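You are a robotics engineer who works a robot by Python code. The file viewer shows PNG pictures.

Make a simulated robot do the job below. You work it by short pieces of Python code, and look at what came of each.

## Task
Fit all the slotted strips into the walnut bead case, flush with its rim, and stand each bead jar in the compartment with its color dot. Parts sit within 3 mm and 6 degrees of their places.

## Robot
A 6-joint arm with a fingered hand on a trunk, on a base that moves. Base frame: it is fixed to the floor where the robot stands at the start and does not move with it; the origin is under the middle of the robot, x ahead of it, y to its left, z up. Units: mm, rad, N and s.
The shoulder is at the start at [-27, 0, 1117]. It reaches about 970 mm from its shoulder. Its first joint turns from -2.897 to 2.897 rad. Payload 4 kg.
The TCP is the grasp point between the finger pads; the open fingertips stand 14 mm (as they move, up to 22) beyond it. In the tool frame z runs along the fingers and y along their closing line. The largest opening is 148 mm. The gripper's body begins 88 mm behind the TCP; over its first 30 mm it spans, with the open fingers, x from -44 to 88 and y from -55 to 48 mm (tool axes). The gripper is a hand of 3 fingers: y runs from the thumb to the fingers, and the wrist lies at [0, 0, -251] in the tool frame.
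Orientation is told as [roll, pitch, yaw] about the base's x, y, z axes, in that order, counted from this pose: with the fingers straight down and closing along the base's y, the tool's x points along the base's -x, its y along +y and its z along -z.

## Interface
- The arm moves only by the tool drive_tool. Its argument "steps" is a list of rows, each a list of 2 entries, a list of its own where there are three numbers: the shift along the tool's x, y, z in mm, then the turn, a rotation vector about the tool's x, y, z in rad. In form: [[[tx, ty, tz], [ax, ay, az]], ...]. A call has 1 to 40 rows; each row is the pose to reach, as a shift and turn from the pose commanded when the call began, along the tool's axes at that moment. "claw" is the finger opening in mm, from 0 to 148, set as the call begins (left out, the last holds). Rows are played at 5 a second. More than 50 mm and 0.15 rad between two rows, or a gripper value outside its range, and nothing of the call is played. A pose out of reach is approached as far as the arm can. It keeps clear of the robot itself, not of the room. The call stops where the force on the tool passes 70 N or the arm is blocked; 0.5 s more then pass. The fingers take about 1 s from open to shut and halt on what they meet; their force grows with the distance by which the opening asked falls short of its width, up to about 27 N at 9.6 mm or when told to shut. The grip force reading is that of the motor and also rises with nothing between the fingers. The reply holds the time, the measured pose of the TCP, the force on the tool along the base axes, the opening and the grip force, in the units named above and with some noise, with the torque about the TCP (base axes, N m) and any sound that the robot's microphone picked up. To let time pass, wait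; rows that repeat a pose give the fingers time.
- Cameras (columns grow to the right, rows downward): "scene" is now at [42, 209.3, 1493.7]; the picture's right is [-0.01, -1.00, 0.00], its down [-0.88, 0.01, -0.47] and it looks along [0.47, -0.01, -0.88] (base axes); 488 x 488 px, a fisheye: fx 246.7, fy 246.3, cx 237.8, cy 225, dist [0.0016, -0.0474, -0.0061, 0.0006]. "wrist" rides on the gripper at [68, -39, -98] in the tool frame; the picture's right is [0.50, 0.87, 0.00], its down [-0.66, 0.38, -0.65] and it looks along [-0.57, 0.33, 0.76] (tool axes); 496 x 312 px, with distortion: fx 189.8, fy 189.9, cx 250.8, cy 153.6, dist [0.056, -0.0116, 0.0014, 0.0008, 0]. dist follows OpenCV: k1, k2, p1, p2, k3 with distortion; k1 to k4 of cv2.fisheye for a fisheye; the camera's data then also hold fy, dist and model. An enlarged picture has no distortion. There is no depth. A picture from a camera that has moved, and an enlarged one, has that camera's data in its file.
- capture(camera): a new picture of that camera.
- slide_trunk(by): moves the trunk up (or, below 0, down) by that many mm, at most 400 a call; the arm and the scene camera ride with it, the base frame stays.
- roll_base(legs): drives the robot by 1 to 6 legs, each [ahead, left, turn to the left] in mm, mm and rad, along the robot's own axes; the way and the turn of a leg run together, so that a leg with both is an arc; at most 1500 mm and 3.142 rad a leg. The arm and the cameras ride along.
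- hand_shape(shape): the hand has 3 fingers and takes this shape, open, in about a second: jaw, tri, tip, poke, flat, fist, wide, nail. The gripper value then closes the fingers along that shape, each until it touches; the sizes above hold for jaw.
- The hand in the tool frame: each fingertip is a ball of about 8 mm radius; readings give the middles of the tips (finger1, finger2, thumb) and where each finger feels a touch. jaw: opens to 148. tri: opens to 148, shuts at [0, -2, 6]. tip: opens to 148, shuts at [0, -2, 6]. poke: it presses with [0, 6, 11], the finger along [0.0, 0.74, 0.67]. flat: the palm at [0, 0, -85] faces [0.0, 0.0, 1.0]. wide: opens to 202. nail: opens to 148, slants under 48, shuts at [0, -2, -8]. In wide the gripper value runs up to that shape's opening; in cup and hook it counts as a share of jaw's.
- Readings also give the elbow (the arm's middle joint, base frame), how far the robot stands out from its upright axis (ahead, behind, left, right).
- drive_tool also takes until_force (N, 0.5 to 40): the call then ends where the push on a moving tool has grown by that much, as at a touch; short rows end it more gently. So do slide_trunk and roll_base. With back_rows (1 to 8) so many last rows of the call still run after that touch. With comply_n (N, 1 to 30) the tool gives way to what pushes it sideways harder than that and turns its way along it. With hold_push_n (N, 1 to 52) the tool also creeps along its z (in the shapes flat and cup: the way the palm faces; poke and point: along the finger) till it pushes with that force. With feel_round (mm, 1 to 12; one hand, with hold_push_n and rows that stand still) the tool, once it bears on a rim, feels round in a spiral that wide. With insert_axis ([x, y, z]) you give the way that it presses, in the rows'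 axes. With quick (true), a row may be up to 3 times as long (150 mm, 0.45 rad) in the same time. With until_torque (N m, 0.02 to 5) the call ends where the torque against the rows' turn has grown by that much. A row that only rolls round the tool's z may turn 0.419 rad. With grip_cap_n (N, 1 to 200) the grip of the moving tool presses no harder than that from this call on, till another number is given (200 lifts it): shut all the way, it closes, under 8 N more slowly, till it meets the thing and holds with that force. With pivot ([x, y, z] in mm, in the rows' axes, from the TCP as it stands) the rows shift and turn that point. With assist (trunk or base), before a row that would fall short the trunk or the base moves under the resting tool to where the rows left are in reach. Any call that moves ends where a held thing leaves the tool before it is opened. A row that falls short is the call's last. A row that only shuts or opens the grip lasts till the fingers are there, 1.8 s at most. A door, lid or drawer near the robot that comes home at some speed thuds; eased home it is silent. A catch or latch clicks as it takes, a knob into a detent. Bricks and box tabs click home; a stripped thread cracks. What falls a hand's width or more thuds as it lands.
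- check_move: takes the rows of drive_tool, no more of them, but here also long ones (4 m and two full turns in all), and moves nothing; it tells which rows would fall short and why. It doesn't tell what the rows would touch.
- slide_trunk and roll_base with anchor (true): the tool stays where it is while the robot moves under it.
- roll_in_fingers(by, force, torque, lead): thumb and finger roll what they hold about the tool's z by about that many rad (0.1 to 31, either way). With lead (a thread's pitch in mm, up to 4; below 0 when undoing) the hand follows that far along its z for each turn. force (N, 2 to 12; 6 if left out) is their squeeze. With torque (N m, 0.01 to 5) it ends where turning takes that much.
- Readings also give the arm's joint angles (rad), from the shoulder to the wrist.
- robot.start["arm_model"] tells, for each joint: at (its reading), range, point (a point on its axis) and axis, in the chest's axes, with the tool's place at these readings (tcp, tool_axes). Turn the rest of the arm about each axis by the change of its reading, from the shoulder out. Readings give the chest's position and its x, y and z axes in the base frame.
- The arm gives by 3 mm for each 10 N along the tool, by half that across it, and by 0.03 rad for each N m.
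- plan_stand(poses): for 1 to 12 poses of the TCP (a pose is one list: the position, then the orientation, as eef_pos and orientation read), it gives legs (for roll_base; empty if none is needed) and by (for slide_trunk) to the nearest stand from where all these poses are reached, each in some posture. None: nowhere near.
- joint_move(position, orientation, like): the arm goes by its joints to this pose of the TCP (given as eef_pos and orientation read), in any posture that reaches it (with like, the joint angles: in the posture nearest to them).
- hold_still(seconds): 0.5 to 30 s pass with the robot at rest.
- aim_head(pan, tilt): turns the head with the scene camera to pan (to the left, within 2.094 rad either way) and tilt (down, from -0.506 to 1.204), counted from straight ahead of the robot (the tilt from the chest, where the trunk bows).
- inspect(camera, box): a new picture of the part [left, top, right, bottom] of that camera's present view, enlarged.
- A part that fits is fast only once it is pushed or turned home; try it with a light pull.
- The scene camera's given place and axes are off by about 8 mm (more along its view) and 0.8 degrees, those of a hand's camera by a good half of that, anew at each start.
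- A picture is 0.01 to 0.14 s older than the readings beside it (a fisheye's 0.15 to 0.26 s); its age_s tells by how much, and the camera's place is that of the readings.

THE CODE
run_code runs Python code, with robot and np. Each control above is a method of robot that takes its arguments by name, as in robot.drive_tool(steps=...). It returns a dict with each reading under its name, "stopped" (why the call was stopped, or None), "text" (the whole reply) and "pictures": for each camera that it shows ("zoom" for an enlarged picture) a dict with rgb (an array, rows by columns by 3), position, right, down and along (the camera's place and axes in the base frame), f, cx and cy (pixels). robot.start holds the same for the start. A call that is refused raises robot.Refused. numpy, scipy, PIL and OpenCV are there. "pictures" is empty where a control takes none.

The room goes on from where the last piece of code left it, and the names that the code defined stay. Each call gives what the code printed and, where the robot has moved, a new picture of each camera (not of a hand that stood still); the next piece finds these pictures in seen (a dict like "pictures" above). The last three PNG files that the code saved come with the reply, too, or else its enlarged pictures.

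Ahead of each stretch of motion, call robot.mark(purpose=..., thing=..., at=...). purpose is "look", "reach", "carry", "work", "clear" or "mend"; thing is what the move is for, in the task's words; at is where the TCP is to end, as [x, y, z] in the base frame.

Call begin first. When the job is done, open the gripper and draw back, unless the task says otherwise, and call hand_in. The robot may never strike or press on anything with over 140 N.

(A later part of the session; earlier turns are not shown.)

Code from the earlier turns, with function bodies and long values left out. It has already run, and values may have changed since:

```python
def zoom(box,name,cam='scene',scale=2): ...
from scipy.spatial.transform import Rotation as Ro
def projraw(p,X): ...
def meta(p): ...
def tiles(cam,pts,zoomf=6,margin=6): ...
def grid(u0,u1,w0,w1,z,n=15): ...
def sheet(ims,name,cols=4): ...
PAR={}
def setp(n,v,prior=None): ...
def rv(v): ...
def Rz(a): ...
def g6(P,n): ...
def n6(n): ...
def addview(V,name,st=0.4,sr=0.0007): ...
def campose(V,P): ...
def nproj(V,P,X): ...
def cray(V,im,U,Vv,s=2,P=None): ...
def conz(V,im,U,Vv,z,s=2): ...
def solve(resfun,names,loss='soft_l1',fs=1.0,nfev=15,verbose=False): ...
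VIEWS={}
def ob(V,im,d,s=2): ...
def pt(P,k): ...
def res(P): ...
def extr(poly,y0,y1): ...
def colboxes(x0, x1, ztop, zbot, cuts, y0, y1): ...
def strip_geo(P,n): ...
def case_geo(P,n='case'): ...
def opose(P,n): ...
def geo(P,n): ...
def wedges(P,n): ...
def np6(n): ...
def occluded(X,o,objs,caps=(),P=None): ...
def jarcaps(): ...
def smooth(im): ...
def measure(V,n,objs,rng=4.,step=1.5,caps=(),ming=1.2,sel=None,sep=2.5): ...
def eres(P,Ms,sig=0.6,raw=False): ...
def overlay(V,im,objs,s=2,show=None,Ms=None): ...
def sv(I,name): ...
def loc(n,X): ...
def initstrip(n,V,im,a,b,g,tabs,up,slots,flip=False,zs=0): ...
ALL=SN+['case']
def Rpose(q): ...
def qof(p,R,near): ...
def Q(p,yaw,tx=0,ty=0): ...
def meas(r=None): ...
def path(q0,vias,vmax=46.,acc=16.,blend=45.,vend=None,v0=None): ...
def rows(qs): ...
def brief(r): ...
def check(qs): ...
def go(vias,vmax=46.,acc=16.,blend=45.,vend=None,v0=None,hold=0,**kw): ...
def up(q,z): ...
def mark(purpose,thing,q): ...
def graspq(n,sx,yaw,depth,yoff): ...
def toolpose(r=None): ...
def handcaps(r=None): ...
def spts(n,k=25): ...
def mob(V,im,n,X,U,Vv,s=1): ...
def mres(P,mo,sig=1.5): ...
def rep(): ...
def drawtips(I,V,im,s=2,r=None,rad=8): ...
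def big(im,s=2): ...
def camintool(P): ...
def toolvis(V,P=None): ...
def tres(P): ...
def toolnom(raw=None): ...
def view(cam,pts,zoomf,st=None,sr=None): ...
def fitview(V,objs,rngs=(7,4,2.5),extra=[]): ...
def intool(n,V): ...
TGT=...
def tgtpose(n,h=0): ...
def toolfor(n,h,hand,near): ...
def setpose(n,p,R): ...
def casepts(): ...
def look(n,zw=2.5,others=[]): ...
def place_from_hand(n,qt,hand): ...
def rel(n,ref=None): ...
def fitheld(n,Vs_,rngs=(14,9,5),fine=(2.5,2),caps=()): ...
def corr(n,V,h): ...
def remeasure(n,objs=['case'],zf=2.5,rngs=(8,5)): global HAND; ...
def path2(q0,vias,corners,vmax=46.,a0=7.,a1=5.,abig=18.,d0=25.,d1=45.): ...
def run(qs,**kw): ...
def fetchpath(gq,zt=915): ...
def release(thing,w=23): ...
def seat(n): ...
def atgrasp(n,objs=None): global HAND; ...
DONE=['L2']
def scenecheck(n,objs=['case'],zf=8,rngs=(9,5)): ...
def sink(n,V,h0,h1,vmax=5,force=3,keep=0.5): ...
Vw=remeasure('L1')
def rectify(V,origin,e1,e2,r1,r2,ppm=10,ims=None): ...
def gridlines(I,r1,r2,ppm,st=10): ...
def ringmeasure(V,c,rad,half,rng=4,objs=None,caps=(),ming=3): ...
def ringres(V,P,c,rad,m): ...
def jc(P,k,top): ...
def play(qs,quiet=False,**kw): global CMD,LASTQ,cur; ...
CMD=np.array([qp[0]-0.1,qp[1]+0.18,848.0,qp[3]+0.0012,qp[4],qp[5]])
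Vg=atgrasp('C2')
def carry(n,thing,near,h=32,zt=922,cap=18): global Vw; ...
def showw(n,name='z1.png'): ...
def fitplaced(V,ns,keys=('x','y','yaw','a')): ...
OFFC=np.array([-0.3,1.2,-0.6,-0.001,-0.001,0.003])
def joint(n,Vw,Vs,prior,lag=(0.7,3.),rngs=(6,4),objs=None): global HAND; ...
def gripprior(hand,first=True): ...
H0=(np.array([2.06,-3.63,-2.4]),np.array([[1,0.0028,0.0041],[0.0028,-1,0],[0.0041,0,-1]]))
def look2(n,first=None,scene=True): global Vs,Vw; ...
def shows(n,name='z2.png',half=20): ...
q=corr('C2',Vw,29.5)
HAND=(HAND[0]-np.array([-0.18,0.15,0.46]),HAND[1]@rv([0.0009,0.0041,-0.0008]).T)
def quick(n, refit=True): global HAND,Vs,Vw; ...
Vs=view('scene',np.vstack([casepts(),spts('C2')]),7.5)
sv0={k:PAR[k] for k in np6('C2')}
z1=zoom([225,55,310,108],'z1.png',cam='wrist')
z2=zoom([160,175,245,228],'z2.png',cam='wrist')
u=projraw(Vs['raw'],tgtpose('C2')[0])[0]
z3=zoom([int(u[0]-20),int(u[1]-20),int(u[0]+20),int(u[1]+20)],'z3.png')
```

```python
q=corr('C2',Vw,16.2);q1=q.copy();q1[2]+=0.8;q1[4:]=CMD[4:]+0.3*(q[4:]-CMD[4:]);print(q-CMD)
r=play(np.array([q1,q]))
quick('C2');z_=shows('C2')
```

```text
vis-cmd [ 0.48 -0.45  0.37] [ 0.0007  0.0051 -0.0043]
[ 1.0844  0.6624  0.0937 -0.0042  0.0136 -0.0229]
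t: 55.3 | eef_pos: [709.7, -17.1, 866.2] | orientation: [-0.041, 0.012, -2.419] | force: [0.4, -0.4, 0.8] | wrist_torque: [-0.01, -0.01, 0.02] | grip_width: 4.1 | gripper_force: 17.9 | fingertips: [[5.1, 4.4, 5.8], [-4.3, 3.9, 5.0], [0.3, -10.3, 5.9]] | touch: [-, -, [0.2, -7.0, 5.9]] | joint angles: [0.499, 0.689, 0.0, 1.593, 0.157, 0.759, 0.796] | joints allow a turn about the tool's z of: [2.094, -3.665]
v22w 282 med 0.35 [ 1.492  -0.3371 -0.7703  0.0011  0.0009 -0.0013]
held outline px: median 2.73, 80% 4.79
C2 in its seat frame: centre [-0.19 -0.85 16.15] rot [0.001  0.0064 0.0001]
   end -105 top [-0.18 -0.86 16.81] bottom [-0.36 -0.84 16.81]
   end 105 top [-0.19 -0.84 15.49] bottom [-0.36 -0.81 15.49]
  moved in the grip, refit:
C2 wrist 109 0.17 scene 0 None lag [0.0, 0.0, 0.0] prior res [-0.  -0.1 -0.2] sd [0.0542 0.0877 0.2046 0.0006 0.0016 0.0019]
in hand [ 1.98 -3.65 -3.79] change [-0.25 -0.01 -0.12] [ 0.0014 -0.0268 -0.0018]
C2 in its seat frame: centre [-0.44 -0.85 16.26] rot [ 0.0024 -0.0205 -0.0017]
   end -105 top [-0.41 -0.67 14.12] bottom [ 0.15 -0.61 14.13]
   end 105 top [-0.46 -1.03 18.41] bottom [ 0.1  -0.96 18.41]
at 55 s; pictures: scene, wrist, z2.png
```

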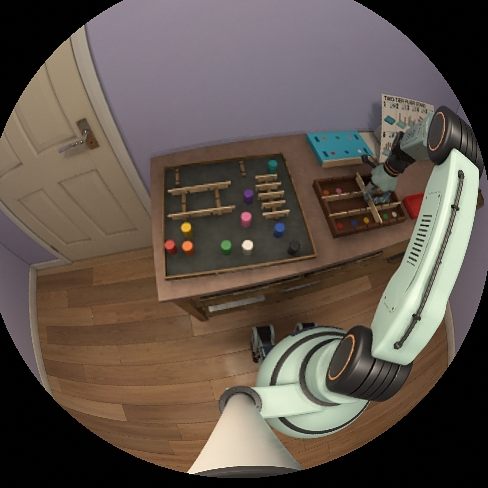

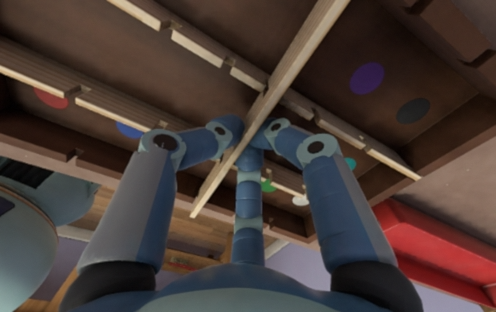

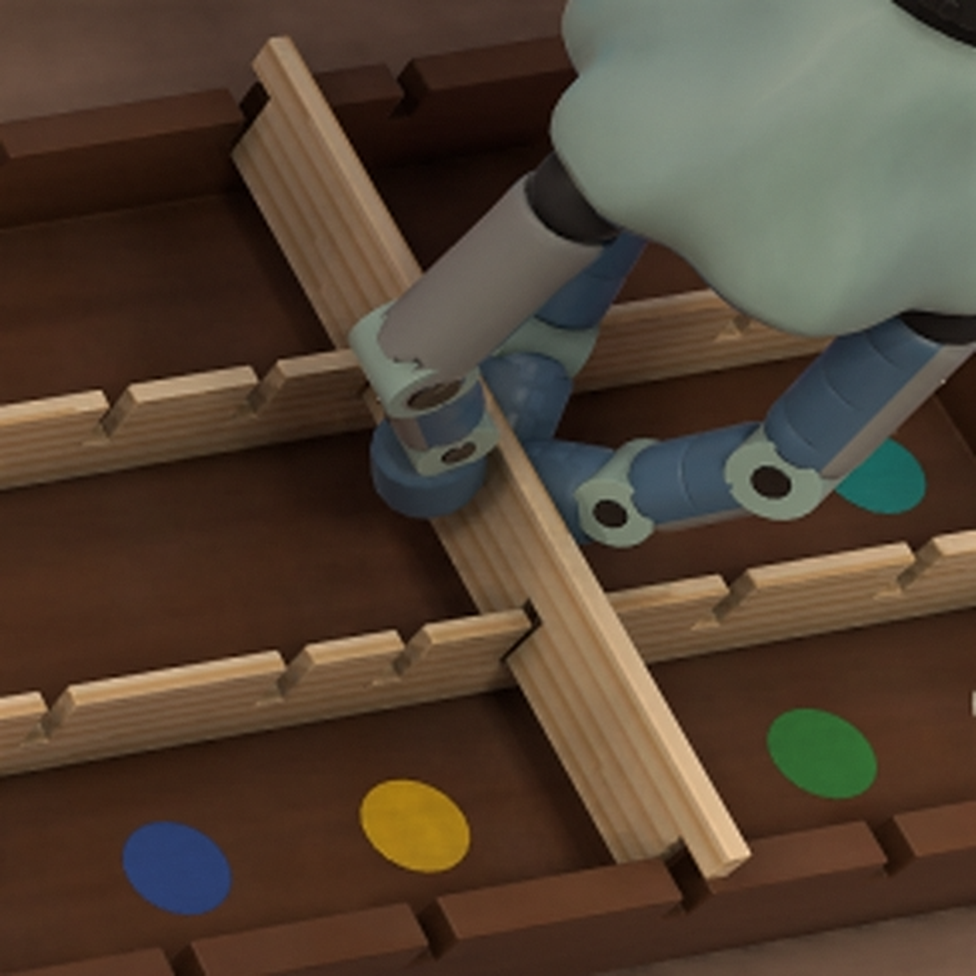

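```python
n0=toolnom();v0=qof(*toolvis(Vw),CMD[3])
cur=robot.hold_still(seconds=0.6);brief(cur)
quick('C2')
print('nom change',toolnom()-n0,'\nvis change',qof(*toolvis(Vw),CMD[3])-v0);z_=shows('C2')
```

```text
t: 55.9 | eef_pos: [710.0, -16.8, 866.4] | orientation: [-0.041, 0.012, -2.419] | force: [0.2, -0.6, -0.1] | mean force: [-0.34, -0.11, -0.18] | wrist_torque: [-0.01, -0.02, -0.01] | grip_width: 4.1 | gripper_force: 18.3 | fingertips: [[5.1, 4.4, 5.8], [-4.3, 3.9, 5.0], [0.3, -10.3, 5.9]] | touch: [-, -, [0.1, -6.2, 5.5]] | joint angles: [0.499, 0.689, 0.0, 1.593, 0.157, 0.759, 0.796]
v23w 289 med 0.32 [ 1.5049 -0.253  -0.8218  0.0015  0.001  -0.001 ]
held outline px: median 0.39, 80% 0.81
C2 in its seat frame: centre [-0.03 -0.9  16.48] rot [ 0.0022 -0.0218 -0.0014]
   end -105 top [-0.01 -0.76 14.2 ] bottom [ 0.59 -0.7  14.21]
   end 105 top [-0.06 -1.05 18.76] bottom [ 0.54 -0.99 18.77]
nom change [ 0.3023  0.2319  0.1501  0.0004  0.0004 -0.0007] 
vis change [ 0.3422  0.2276  0.2132  0.0003  0.0007 -0.0011]
at 56 s; pictures: scene, wrist, z2.png
```

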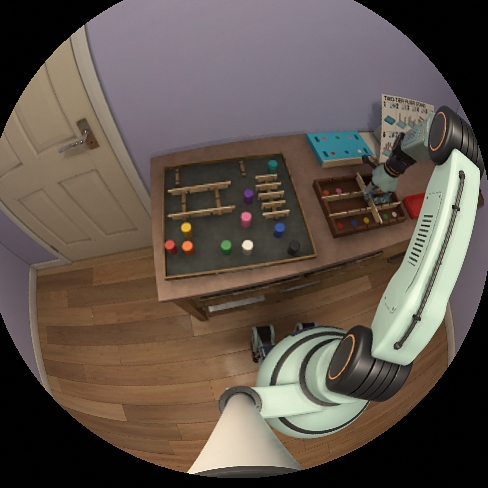

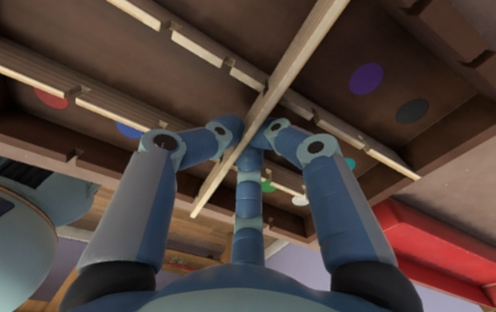

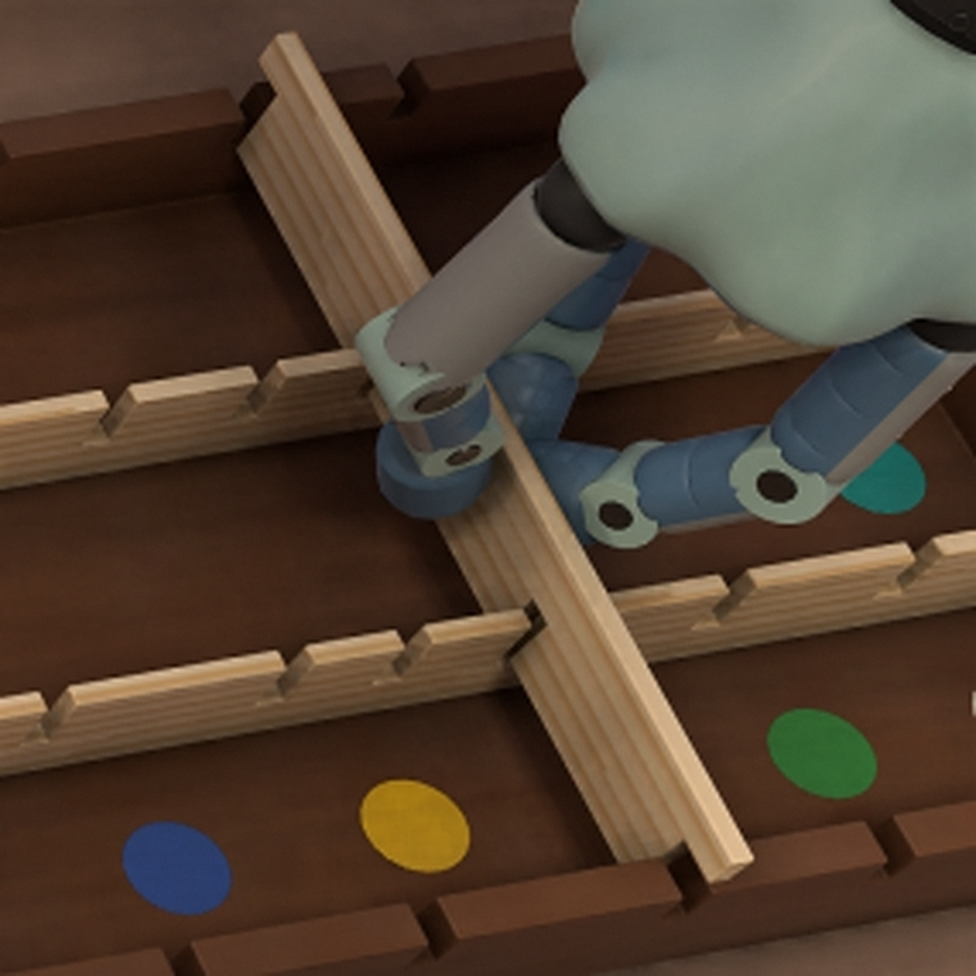

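```python
AM=robot.start['arm_model'];JI=[0,1,3,4,5,6]
def fk(qj):
    P_=np.array(AM['point'],float);A=np.array(AM['axis'],float);R=np.eye(3);t=np.zeros(3);ax=[];pt_=[]
    for i,v in zip(JI,qj):
        a_=R@A[i]/np.linalg.norm(A[i]);p_=R@P_[i]+t;ax.append(a_);pt_.append(p_)
        Rj=rv(a_*(v-AM['at'][i]));R=Rj@R;t=Rj@(t-p_)+p_
    C=np.array(cur['chest axes']).T;c=np.array(cur['chest position'])
    p=R@np.array(AM['tcp'])+t;Rt=R@np.array(AM['tool_axes']).T
    J=np.vstack([C@np.array([np.cross(a_,p-o) for a_,o in zip(ax,pt_)]).T,C@np.array(ax).T])
    return c+C@p,C@Rt,J
print(fk(np.array(cur['joint angles'])[JI])[0],cur['eef_pos'])
print('vis-cmd now',qof(*toolvis(Vw),CMD[3])-CMD)
e_=qof(*toolvis(Vw),CMD[3])-CMD
log=[('tray hover',[-0.394,0.906,1.04,-0.059,1.066,0.279],[-1.28,0.38,0.41,-0.0013,0.0029,0.0025]),
('tray down',[-0.384,0.962,1.059,-0.059,0.993,0.279],[0.02,-0.66,0.03,-0.001,0.0018,0.0034]),
('L2 hover',[0.55,0.621,1.662,0.113,0.742,-0.799],[-0.82,-1.13,0.33,0.0023,0.0045,-0.0006]),
('L2 corr',[0.545,0.658,1.618,0.103,0.785,-0.777],[-0.14,-1.18,0.6,-0.0012,-0.0015,-0.0053]),
('L2 sink',[0.546,0.691,1.62,0.117,0.756,-0.791],[-0.77,-0.94,0.42,-0.0034,0.0008,-0.0061]),
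('L1 grasp',[-0.379,1.115,0.73,-0.056,1.168,0.267],[-0.43,-0.01,0.6,-0.0016,0.0024,-0.0002]),
('L1 hover',[0.38,0.625,1.625,0.073,0.757,2.541],[1.86,-1.24,0.5,0.0019,0.0007,-0.005]),
('L1 corr',[0.37,0.623,1.665,0.054,0.689,2.562],[1.68,-1.49,1.08,0.0025,0.0018,0.0007]),
('L1 sink',[0.368,0.658,1.663,0.056,0.656,2.562],[1.67,-1.69,1.19,0.0031,0.0016,0.0047]),
('C2 grasp',[-0.562,0.805,1.415,-0.099,0.805,0.494],[-0.58,-0.49,-0.41,0.0018,0.0042,0.0018]),
('C2 hover',[0.478,0.653,1.604,0.087,0.766,0.864],[1.22,0.07,0.24,0.0005,-0.0021,-0.0009]),
('C2 corr',[0.496,0.674,1.573,0.134,0.813,0.824],[1.64,0.3,1.31,-0.0035,0.0024,-0.0038]),
('C2 sink',[0.494,0.696,1.576,0.136,0.785,0.812],[0.48,-0.45,0.37,0.0007,0.0051,-0.0043]),
('C2 corr2',[0.499,0.689,1.593,0.157,0.759,0.796],e_)]
pq=None
for nme,qj,e in log:
    J=fk(qj)[2];d=np.linalg.solve(J,[e[0],e[1],e[2],e[4],e[5],e[3]])
    print('%-11s'%nme,np.round(d*1000,1),'  moved',np.round((np.array(qj)-pq)*1000) if pq is not None else '');pq=np.array(qj)
print(np.round(J,2))
```

```text
[709.565  -15.6863 866.2135] [710.0, -16.8, 866.4]
vis-cmd now [ 1.2251 -1.0002  0.5405  0.001   0.0023 -0.0001]
tray hover  [-0.5 -2.7  4.5  4.1 -2.7 -0.1]   moved 
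tray down   [ 2.1 -1.4  2.6  4.8 -0.9 -3.6]   moved [ 10.  56.  19.   0. -73.   0.]
L2 hover    [  4.2  -2.3   4.1   7.6  -1.7 -12.3]   moved [  934.  -341.   603.   172.  -251. -1078.]
L2 corr     [ 1.5 -4.1  6.3 -1.2 -7.5  0.4]   moved [ -5.  37. -44. -10.  43.  22.]
L2 sink     [  2.1  -5.3   9.9   2.8 -10.5  -1.2]   moved [  1.  33.   2.  14. -29. -14.]
L1 grasp    [-0.1 -4.9  8.5  1.2 -5.7  1.4]   moved [-925.  424. -890. -173.  412. 1058.]
L1 hover    [ 2.8 -0.  -1.5  0.5 -3.4 -5. ]   moved [ 759. -490.  895.  129. -411. 2274.]
L1 corr     [ 4.4  1.1 -6.1  3.9  5.6 -9.6]   moved [-10.  -2.  40. -19. -68.  21.]
L1 sink     [  5.    2.5  -9.9   4.7  11.9 -11.5]   moved [ -2.  35.  -2.   2. -33.   0.]
C2 grasp    [ 1.  -2.6  7.   4.2 -7.6 -5.4]   moved [ -930.   147.  -248.  -155.   149. -2068.]
C2 hover    [-0.9  1.7 -4.5 -3.5  1.9  3.1]   moved [1040. -152.  189.  186.  -39.  370.]
C2 corr     [ 0.8 -0.9 -2.9  3.2  0.1  0.6]   moved [ 18.  21. -31.  47.  47. -40.]
C2 sink     [ 3.  -1.9  3.1  7.9 -5.  -9.7]   moved [ -2.  22.   3.   2. -28. -12.]
C2 corr2    [ 3.   1.5 -4.9  3.2  3.7 -6. ]   moved [  5.  -7.  17.  21. -26. -16.]
[[  63.32 -247.01 -477.69    9.17 -250.28    0.01]
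 [-576.7   -52.76  -47.4   172.1    13.05   -0.04]
 [  35.53 -552.88 -255.65    6.71    5.22   -0.  ]
 [  -0.12   -0.06   -0.06    0.67    0.05   -0.02]
 [  -0.07    1.      1.     -0.01    1.      0.04]
 [  -0.99   -0.07   -0.07   -0.74    0.04   -1.  ]]
at 56 s; pictures: none, as the robot has not moved
```

```python
q=corr('C2',Vw,15.3);print(q-CMD)
r=play(np.array([CMD+(q-CMD)*0.6,q,q]))
quick('C2');z_=shows('C2')
```

```text
vis-cmd [ 1.23 -1.    0.54] [ 0.001   0.0023 -0.0001]
[-0.627   0.6374 -1.1287  0.0009 -0.0161  0.0149]
t: 56.6 | eef_pos: [709.8, -13.9, 865.9] | orientation: [-0.037, -0.006, -2.42] | force: [0.7, -0.5, 0.5] | wrist_torque: [0.01, 0.04, 0.01] | grip_width: 4.1 | gripper_force: 18.1 | fingertips: [[5.1, 4.4, 5.8], [-4.3, 3.9, 5.0], [0.3, -10.3, 5.9]] | touch: [-, -, [-0.5, -5.9, 6.7]] | joint angles: [0.49, 0.695, 0.0, 1.583, 0.131, 0.771, 0.824] | joints allow a turn about the tool's z of: [2.094, -3.84]
v24w 282 med 0.35 [ 0.5289 -0.1282 -0.5314  0.0025  0.0004  0.0003]
held outline px: median 0.32, 80% 0.77
C2 in its seat frame: centre [ 0.23  0.71 15.41] rot [-0.0038 -0.004  -0.0008]
   end -105 top [ 0.23  0.78 14.99] bottom [ 0.34  0.68 14.99]
   end 105 top [ 0.23  0.63 15.83] bottom [ 0.34  0.52 15.84]
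at 57 s; pictures: scene, wrist, z2.png
```

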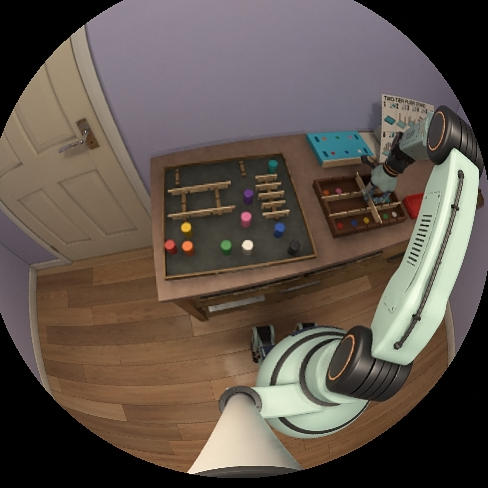

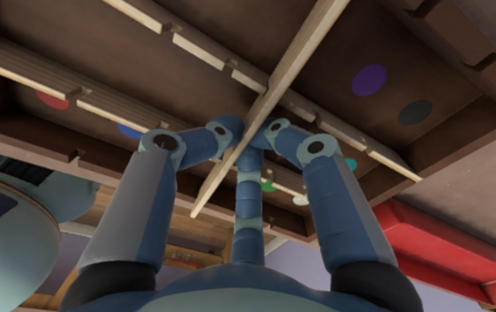

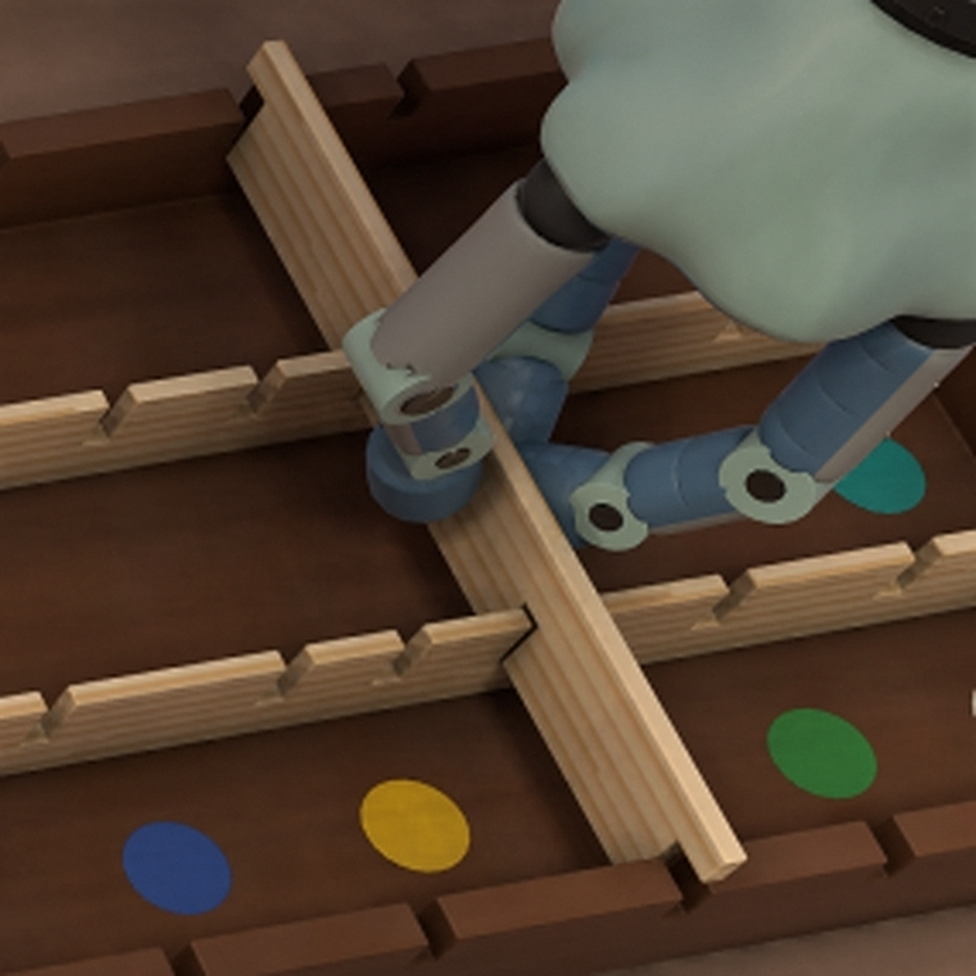

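```python
def sink2(n,h0,h1,gain=0.8,vmax=3,force=3,slow=2,yawgain=1.):
    # translation (and yaw) only: bring the strip's lower middle over its seat, then straight down
    pt_,Rt=tgtpose(n);p,R=opose(PAR,n);e=p+R@[0,0,-17]-(pt_+Rt@[0,0,-17]);h=p[2]-pt_[2]
    dy=Ro.from_matrix(Rt.T@R).as_rotvec()[2]*yawgain;pT=toolvis(Vw)[0]
    e[:2]+=(-dy*np.cross([0,0,1.],p-pT))[:2]
    q1=CMD.copy();q1[:2]-=gain*e[:2];q1[3]-=dy;q1[2]+=min(h0,h)-h;q=q1.copy();q[2]=CMD[2]+h1-h
    qs=np.vstack([q1,path(q1,[q],vmax=vmax,acc=1,v0=1.2,vend=slow)])
    return play(qs,until_force=force)
r=sink2('C2',15,-0.8,force=4)
quick('C2');z_=shows('C2')
```

```text
t: 59.1 | eef_pos: [709.8, -15.5, 848.8] | orientation: [-0.037, -0.006, -2.42] | force: [0.3, 0.4, 0.5] | wrist_torque: [0.05, 0.02, -0.01] | grip_width: 4.4 | gripper_force: 17.9 | fingertips: [[5.1, 4.4, 5.8], [-4.3, 3.9, 5.0], [0.3, -10.3, 5.9]] | touch: [-, -, [-0.2, -6.0, 5.9]] | joint angles: [0.489, 0.723, 0.0, 1.58, 0.134, 0.747, 0.82] | joints allow a turn about the tool's z of: [2.094, -3.84] | stopped in row 8: the force on the tool changed by as much as was asked; the commanded pose now lies on the row's line, as far along as the tool got
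v25w 243 med 0.2 [ 1.3089 -1.1094 -0.0835  0.0022  0.0016 -0.0011]
held outline px: median 0.93, 80% 1.35
C2 in its seat frame: centre [ 0.11 -0.17  0.37] rot [-0.0031 -0.0043 -0.0012]
   end -105 top [ 0.11 -0.04 -0.07] bottom [ 0.23 -0.13 -0.07]
   end 105 top [ 0.11 -0.29  0.82] bottom [ 0.22 -0.38  0.82]
  moved in the grip, refit:
C2 wrist 96 0.13 scene 0 None lag [0.0, 0.0, 0.0] prior res [ 0.2 -0.2 -0.2] sd [0.0533 0.0901 0.201  0.0006 0.0016 0.0019]
in hand [ 2.04 -3.62 -3.82] change [ 0.06  0.03 -0.04] [0.0063 0.0024 0.0016]
C2 in its seat frame: centre [ 0.17 -0.2   0.41] rot [ 0.0032 -0.0019  0.0004]
   end -105 top [ 0.17 -0.24  0.21] bottom [ 0.22 -0.16  0.21]
   end 105 top [ 0.17 -0.16  0.6 ] bottom [ 0.22 -0.07  0.6 ]
at 59 s; pictures: scene, wrist, z2.png
```

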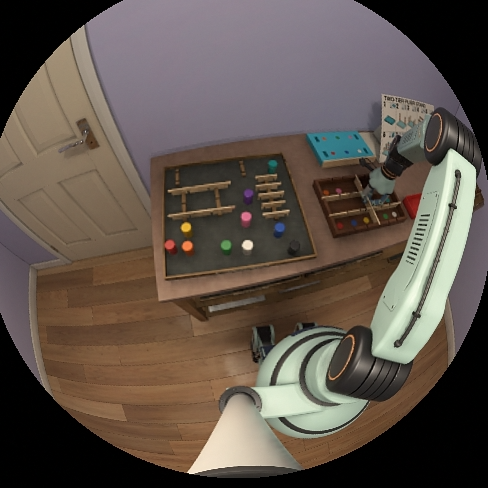

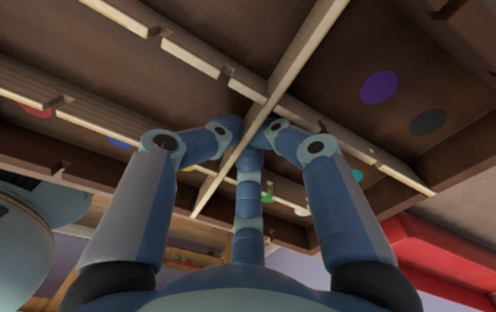

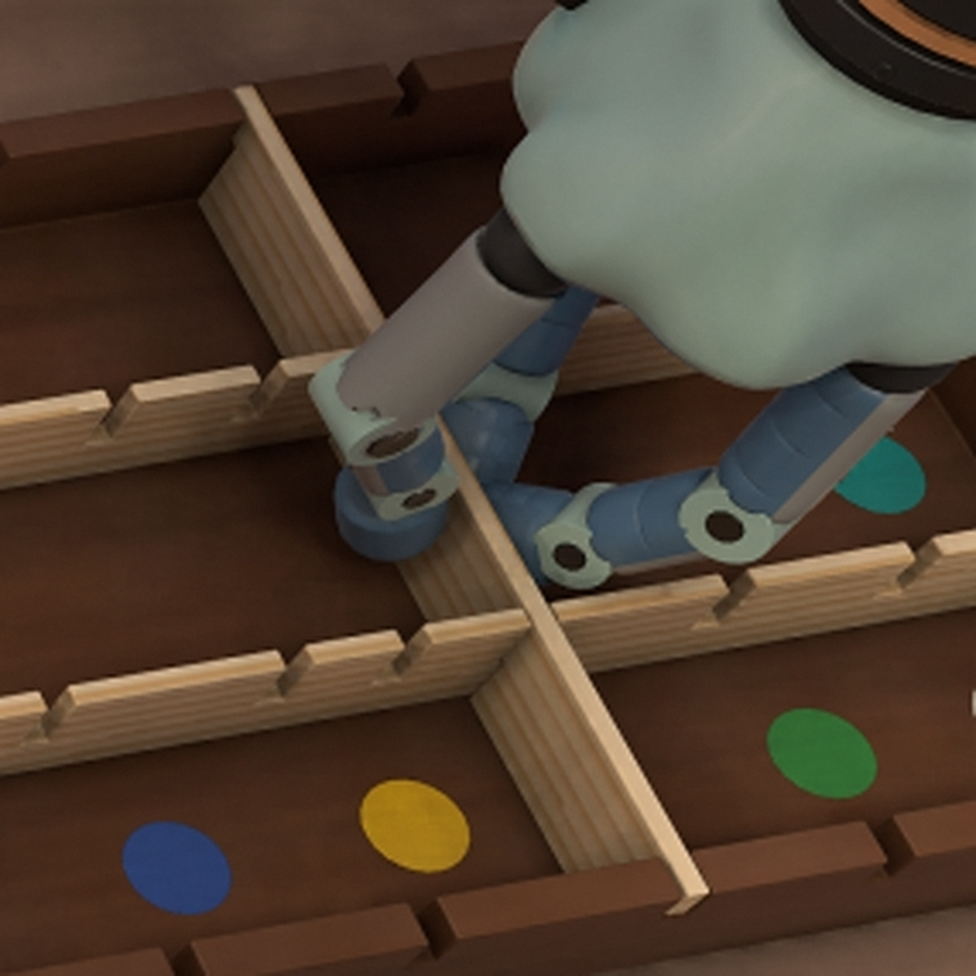

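```python
def predicted(hand,lean=0.032):
    Xs,Xt,_=gripprior(hand);R=rv([-lean,0,0])@hand[1];return Xt-R@Xs,R
print(predicted(H0),HAND)
def carry(n,thing,near,h=31.5,zt=922,cap=18):
    global HAND
    h0=HAND;HAND=predicted(h0)
    hv=toolfor(n,h,HAND,near)+OFFC
    qs=path2(CMD,[up(CMD,zt),up(hv,zt),hv],[(zt-CMD[2]-34,70),(70,zt-hv[2]-18)],a0=6,a1=4.5,d1=35);qs=np.vstack([qs,qs[-1]])
    c=check(qs);assert c.startswith('every'),c
    play([CMD],claw=0,grip_cap_n=cap)
    mark('carry',thing,toolfor(n,0,HAND,near))
    play(qs)
    look2(n,first=h0);print('vis-cmd',qof(*toolvis(Vw),CMD[3])-CMD)
def fetch(n,thing,sx,yaw=-0.87,depth=7.5,claw=None):
    global Vg
    gq=graspq(n,sx,yaw,depth,-3.9);mark('reach',thing,gq)
    r=run(fetchpath(gq),**({} if claw is None else dict(claw=claw)));Vg=atgrasp(n)
    assert abs(HAND[0][1]+3.9)<1.5 and abs(HAND[0][2]+depth-6)<2
OFFC=np.array([-0.7,0.6,-0.5,0.,-0.002,0.002])
DONE.append('C2');seat('C2')
release('cross strip',20)
fetch('C1','second cross strip',-3)
zz=zoom([170,70,330,190],'z3.png',cam='wrist')
carry('C1','second cross strip',0.72)
showw('C1');z_=shows('C1')
```

```text
(array([ 2.06  , -3.9971, -3.7961]), array([[ 1.    ,  0.0028,  0.0041],
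       [ 0.0029, -0.9995, -0.032 ],
       [ 0.004 ,  0.032 , -0.9995]])) (array([ 2.0426, -3.6205, -3.8222]), array([[ 1.    , -0.0032, -0.0064],
       [-0.0034, -0.9994, -0.0337],
       [-0.0063,  0.0337, -0.9994]]))
t: 65.0 | eef_pos: [452.3, 509.3, 849.7] | orientation: [0.0, -0.003, -0.883] | force: [-0.6, 0.8, -0.1] | wrist_torque: [-0.01, 0.0, -0.01] | grip_width: 20.4 | gripper_force: 0.2 | fingertips: [[16.2, 9.3, 6.5], [-15.8, 9.2, 5.2], [0.1, -17.7, 6.1]] | joint angles: [-0.541, 0.918, 0.0, 1.166, -0.093, 0.941, 0.461] | joints allow a turn about the tool's z of: [2.443, -3.316]
v26w 232 med 0.18 [ 1.7813  0.0743 -0.5657 -0.0009  0.0013  0.0028]
strip in tool [-2.75 -3.8  -1.46] x axis [-1.      0.0009  0.0026] vis-cmd [-0.32 -0.56  0.54] [-0.0019  0.0007 -0.0034]
t: 66.1 | eef_pos: [452.3, 509.3, 850.0] | orientation: [0.0, -0.003, -0.883] | force: [-0.1, -0.2, 0.8] | mean force: [-0.16, 0.01, -0.09] | wrist_torque: [0.01, 0.01, 0.0] | grip_width: 5.5 | gripper_force: 18.2 | fingertips: [[6.8, 4.7, 6.1], [-7.9, 4.7, 4.5], [-0.5, -13.3, 5.8]] | touch: [[4.0, -0.3, 5.7], [-3.9, 0.5, 5.6], [-0.4, -6.8, 6.3]] | joint angles: [-0.541, 0.916, 0.0, 1.168, -0.093, 0.941, 0.461] | joints allow a turn about the tool's z of: [2.443, -3.316]
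t: 71.0 | eef_pos: [760.8, -75.2, 881.9] | orientation: [-0.038, 0.002, 0.72] | force: [0.5, -0.3, -0.3] | wrist_torque: [0.01, -0.01, 0.02] | grip_width: 6.4 | gripper_force: 18.0 | fingertips: [[5.0, 4.7, 4.6], [-4.9, 3.5, 4.4], [-0.2, -12.3, 5.1]] | touch: [-, -, [0.7, -7.0, 4.9]] | joint angles: [0.574, 0.752, 0.0, 1.412, 0.061, 0.836, -2.34] | joints allow a turn about the tool's z of: [5.236, -0.524]
v27w 344 med 0.39 [-0.5637 -0.0861  0.0151 -0.0012 -0.0003  0.0002]
v28s 810 med 0.19 [ 0.1179 -0.1198  0.1932 -0.      0.0001 -0.0003]
C1 wrist 110 0.34 scene 154 0.14 lag [0.59, -0.68, 0.33] prior res [-0.3 -0.2 -1.4] sd [0.054  0.0902 0.1608 0.0003 0.0015 0.0008]
in hand [-3.   -4.03 -3.45] change [-0.25 -0.02 -0.6 ] [-0.0019  0.0128  0.0098]
C1 in its seat frame: centre [-1.71 -0.74 32.45] rot [-0.0031  0.0176  0.0043]
   end -105 top [-1.69 -1.18 34.29] bottom [-2.17 -1.26 34.29]
   end 105 top [-1.72 -0.29 30.61] bottom [-2.2  -0.38 30.61]
vis-cmd [-0.2756 -2.4373  0.8565 -0.0055 -0.0023  0.0009]
at 71 s; pictures: scene, wrist, z3.png, z1.png, z2.png
```

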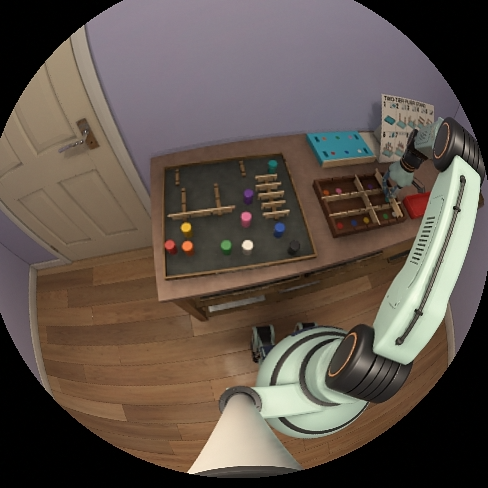

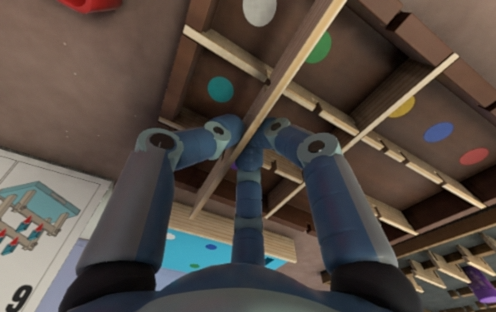

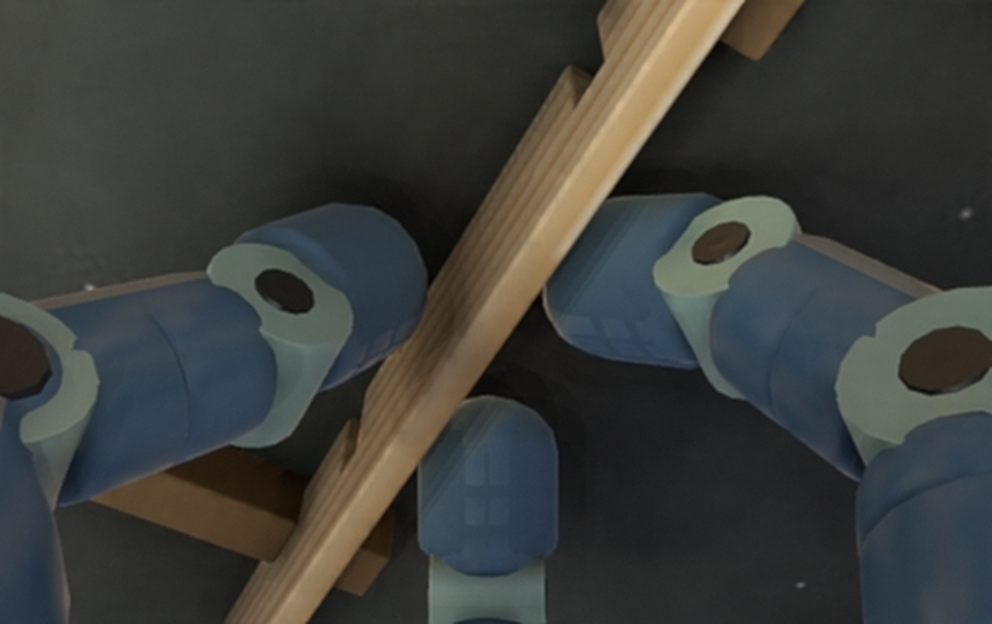

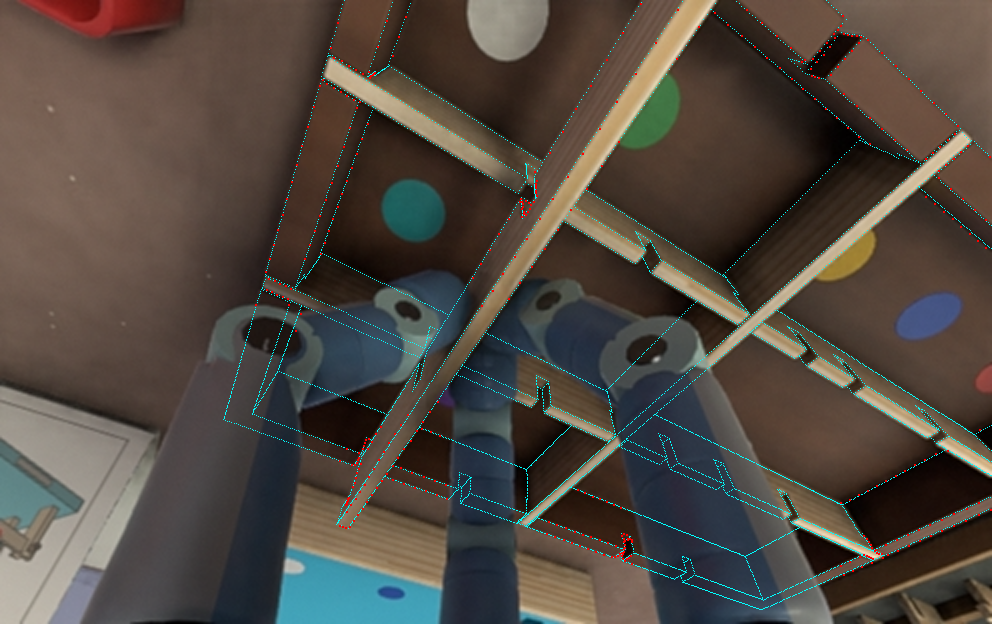

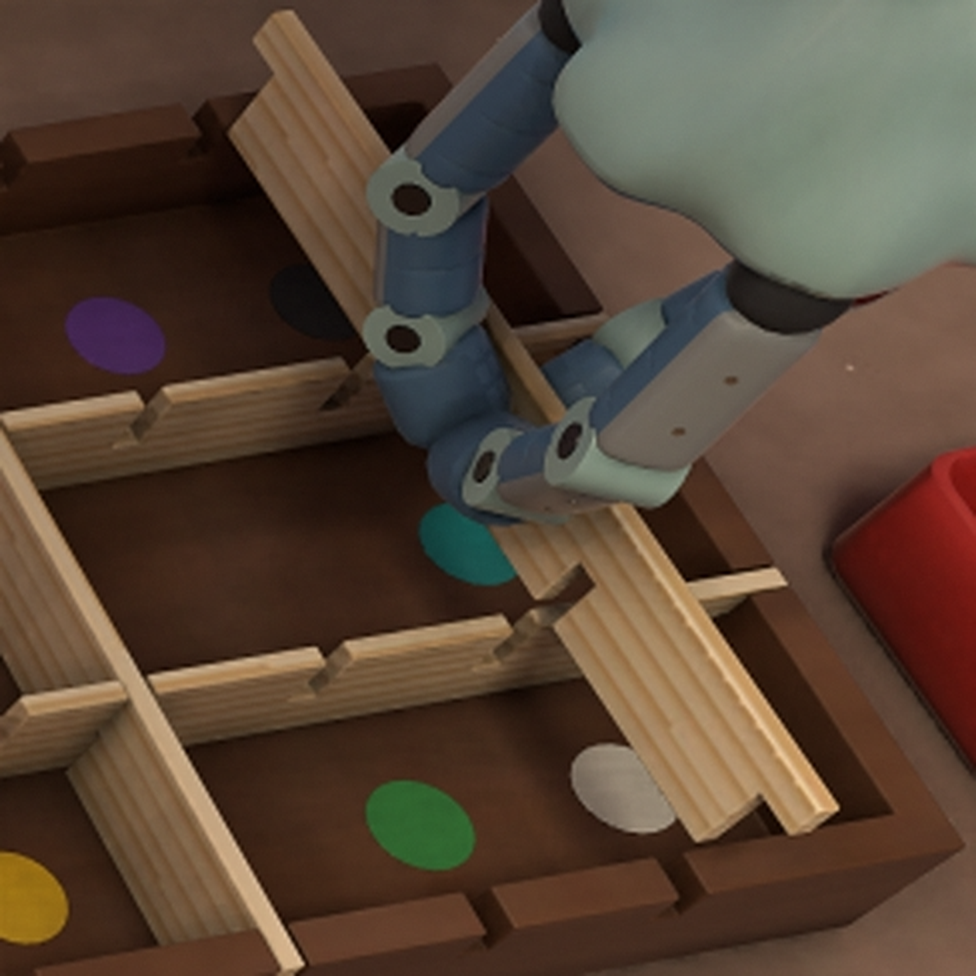

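```python
def enter(n,h0=30.5,h1=20.5,tilt=0.8,gain=0.9,vmax=4):
    qv=qof(*toolvis(Vw),CMD[3]);qt=toolfor(n,h0,HAND,CMD[3]);d=qt-qv
    d[4:]*=tilt if np.linalg.norm(d[4:])>0.012 else 0
    Rn=Rpose(qv+d);pt_,Rt=tgtpose(n,h0);ref=np.array([0,0,-20.])
    d[:3]=pt_+Rt@ref-Rn@(HAND[0]+HAND[1]@ref)-qv[:3];d[:2]*=gain
    q1=CMD+d;q=q1.copy();q[2]+=h1-h0
    qs=np.vstack([q1,path(q1,[q],vmax=vmax,acc=1.5,v0=1.5,vend=2)])
    return play(qs,until_force=3)
r=enter('C1')
quick('C1');z_=shows('C1')
```

```text
t: 72.4 | eef_pos: [760.4, -73.0, 871.8] | orientation: [-0.033, -0.014, 0.72] | force: [-1.0, 0.7, -0.2] | wrist_torque: [-0.03, 0.0, 0.0] | grip_width: 6.4 | gripper_force: 18.6 | fingertips: [[5.0, 4.7, 4.6], [-4.9, 3.5, 4.4], [-0.2, -12.3, 5.1]] | touch: [-, -, [-0.7, -6.7, 4.4]] | joint angles: [0.578, 0.768, 0.0, 1.417, 0.084, 0.808, -2.36] | joints allow a turn about the tool's z of: [5.236, -0.524]
v29w 324 med 0.48 [-1.4031 -0.3994 -0.1675  0.0003  0.     -0.0004]
held outline px: median 0.16, 80% 1.57
C1 in its seat frame: centre [-0.24 -0.47 20.93] rot [0.0041 0.0023 0.0043]
   end -105 top [-0.24 -0.91 21.18] bottom [-0.3  -0.8  21.18]
   end 105 top [-0.24 -0.02 20.69] bottom [-0.3   0.09 20.69]
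at 72 s; pictures: scene, wrist, z2.png
```

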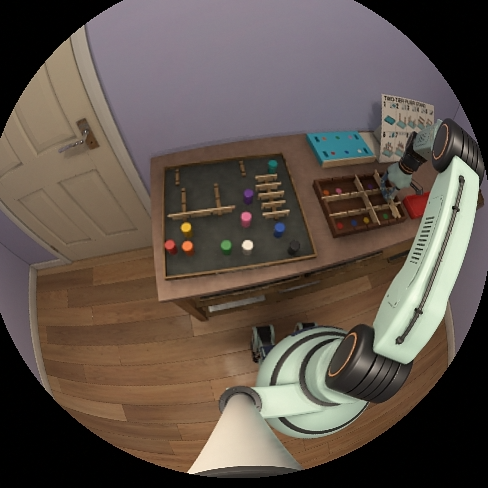

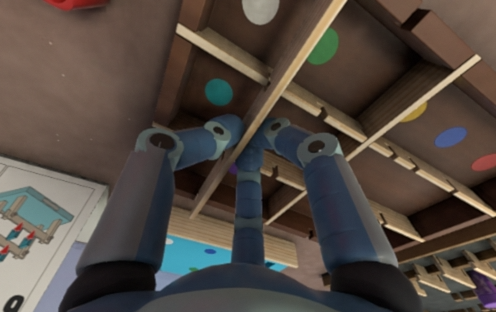

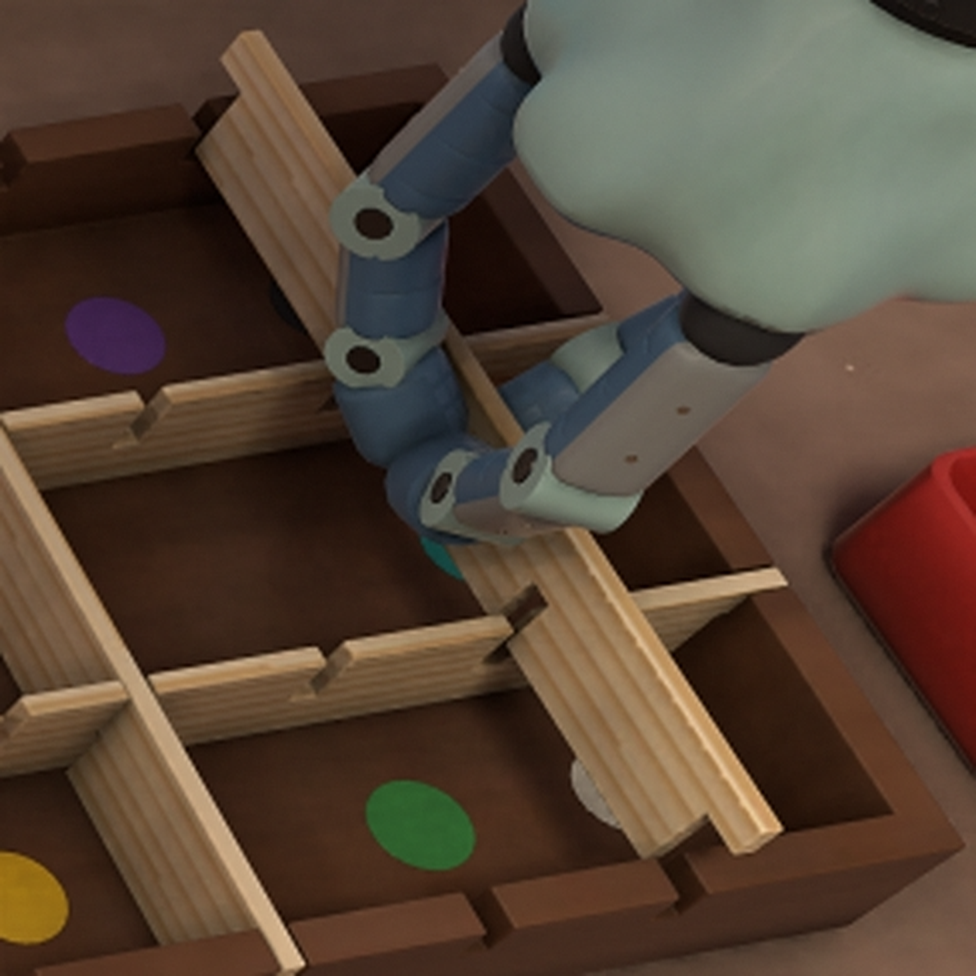

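```python
r=sink2('C1',19.5,-0.8,force=4,gain=0.9)
quick('C1');z_=shows('C1')
```

```text
t: 74.1 | eef_pos: [761.6, -73.2, 863.1] | orientation: [-0.033, -0.014, 0.72] | force: [-1.5, -0.4, -0.1] | wrist_torque: [0.02, -0.01, 0.0] | grip_width: 6.4 | gripper_force: 17.8 | fingertips: [[5.0, 4.7, 4.6], [-4.9, 3.5, 4.4], [-0.2, -12.3, 5.1]] | touch: [-, -, [0.2, -6.7, 4.7]] | joint angles: [0.574, 0.78, 0.0, 1.419, 0.084, 0.794, -2.358] | joints allow a turn about the tool's z of: [5.236, -0.524] | stopped in row 6: the force on the tool changed by as much as was asked; the commanded pose now lies on the row's line, as far along as the tool got
v30w 292 med 0.51 [-0.0903  0.445  -0.0878  0.0011 -0.0004 -0.0009]
held outline px: median 3.26, 80% 5.51
C1 in its seat frame: centre [ 0.08  0.33 13.7 ] rot [0.0033 0.003  0.005 ]
   end -105 top [ 0.08 -0.2  14.02] bottom [-0.   -0.11 14.02]
   end 105 top [ 0.08  0.85 13.39] bottom [-0.    0.94 13.39]
  moved in the grip, refit:
C1 wrist 107 0.29 scene 0 None lag [0.0, 0.0, 0.0] prior res [0.1 0.4 1. ] sd [0.0528 0.1063 0.2637 0.0008 0.0019 0.0025]
in hand [-2.5  -3.89 -3.34] change [0.5  0.14 0.11] [-0.0108 -0.052  -0.0027]
C1 in its seat frame: centre [-0.42  0.46 13.58] rot [-0.0074 -0.049   0.0022]
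   end -105 top [-0.29  0.21  8.46] bottom [1.05 0.01 8.5 ]
   end 105 top [-0.54  0.72 18.7 ] bottom [ 0.79  0.51 18.73]
at 74 s; pictures: scene, wrist, z2.png
```

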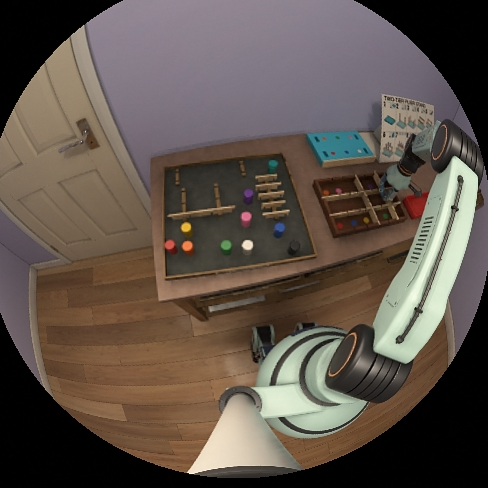

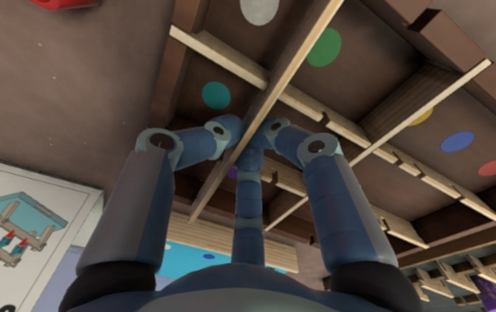

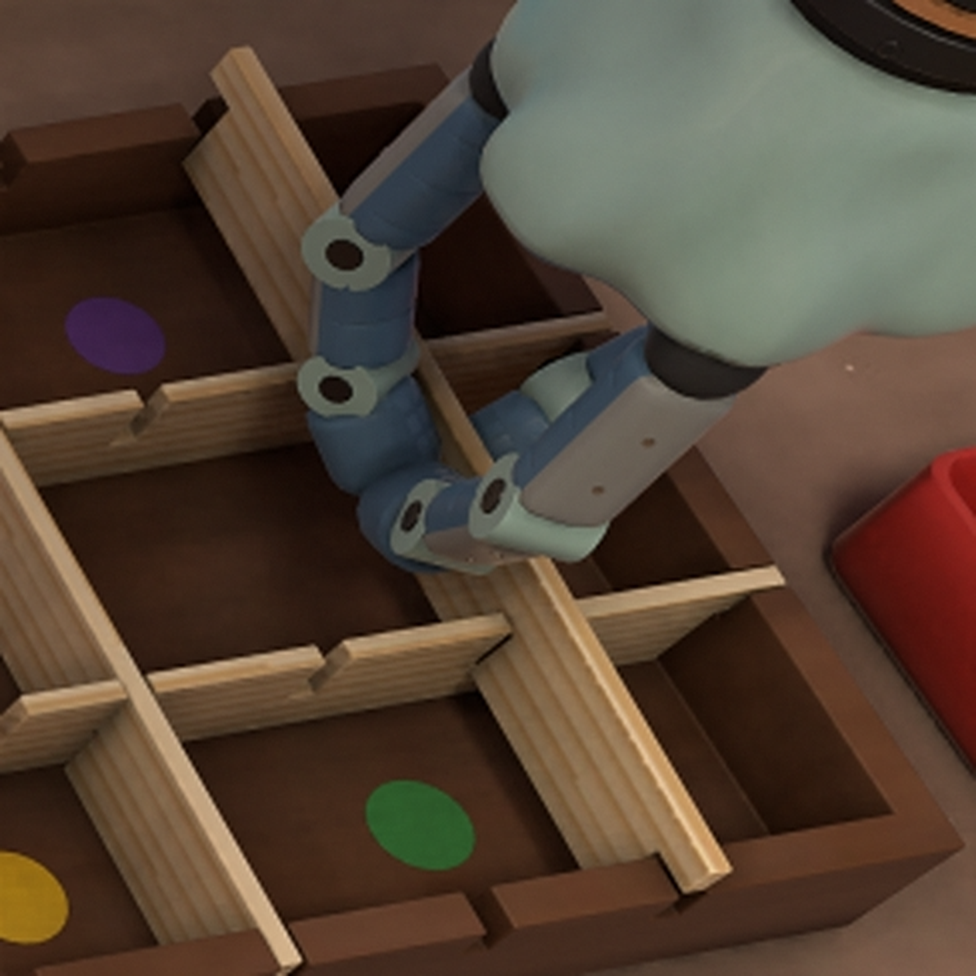

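```python
def nudge(n,dx,dy,dz=0,dyaw=0,hold=1):
    Rt=tgtpose(n)[1];q=CMD.copy();q[:3]+=Rt@[dx,dy,dz];q[3]+=dyaw
    return play(np.array([q]*hold))
r=nudge('C1',-0.8,-0.25,0.,-0.003)
quick('C1');fitplaced(Vw,['L1','L2']);z_=shows('C1')
z2=zoom([160,170,245,235],'z1.png',cam='wrist');sv(overlay(Vw,z2,['case','L1','L2','C1']),'z1.png')
z3=zoom([235,45,320,110],'z3.png',cam='wrist');sv(overlay(Vw,z3,['case','L1','L2','C1']),'z3.png')
```

```text
t: 74.6 | eef_pos: [761.8, -73.5, 864.3] | orientation: [-0.032, -0.013, 0.71] | force: [0.0, 0.4, 0.3] | wrist_torque: [0.04, -0.02, 0.0] | grip_width: 6.4 | gripper_force: 18.1 | fingertips: [[5.0, 4.7, 4.6], [-4.9, 3.5, 4.4], [-0.2, -12.3, 5.1]] | touch: [-, -, [0.2, -7.2, 4.5]] | joint angles: [0.576, 0.78, 0.0, 1.417, 0.086, 0.796, -2.351] | joints allow a turn about the tool's z of: [5.236, -0.524]
v31w 277 med 0.45 [-1.1187 -0.7311 -0.3082  0.0014  0.0033 -0.0024]
held outline px: median 3.16, 80% 4.96
C1 in its seat frame: centre [-0.68 -0.42 13.55] rot [-0.0076 -0.0509 -0.005 ]
   end -105 top [-0.54  0.08  8.24] bottom [ 0.85 -0.13  8.27]
   end 105 top [-0.81 -0.92 18.87] bottom [ 0.57 -1.13 18.91]
  moved in the grip, refit:
C1 wrist 104 0.32 scene 0 None lag [0.0, 0.0, 0.0] prior res [-0.1  0.3  0.3] sd [0.0564 0.0916 0.2107 0.0007 0.0018 0.0021]
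in hand [-2.55 -3.81 -3.25] change [-0.04  0.08  0.09] [0.0001 0.0021 0.0127]
C1 in its seat frame: centre [-0.63 -0.35 13.46] rot [-0.0078 -0.0487  0.0077]
   end -105 top [-0.5  -1.17  8.37] bottom [ 0.83 -1.38  8.41]
   end 105 top [-0.76  0.48 18.55] bottom [ 0.57  0.27 18.58]
  L1 69 off seat [ 0.03  0.03 -0.  ] [-0.     -0.      0.0012]
  L2 250 off seat [ 0.45 -0.03 -0.  ] [0.025  0.     0.0016]
at 75 s; pictures: scene, wrist, z2.png, z1.png, z3.png
```

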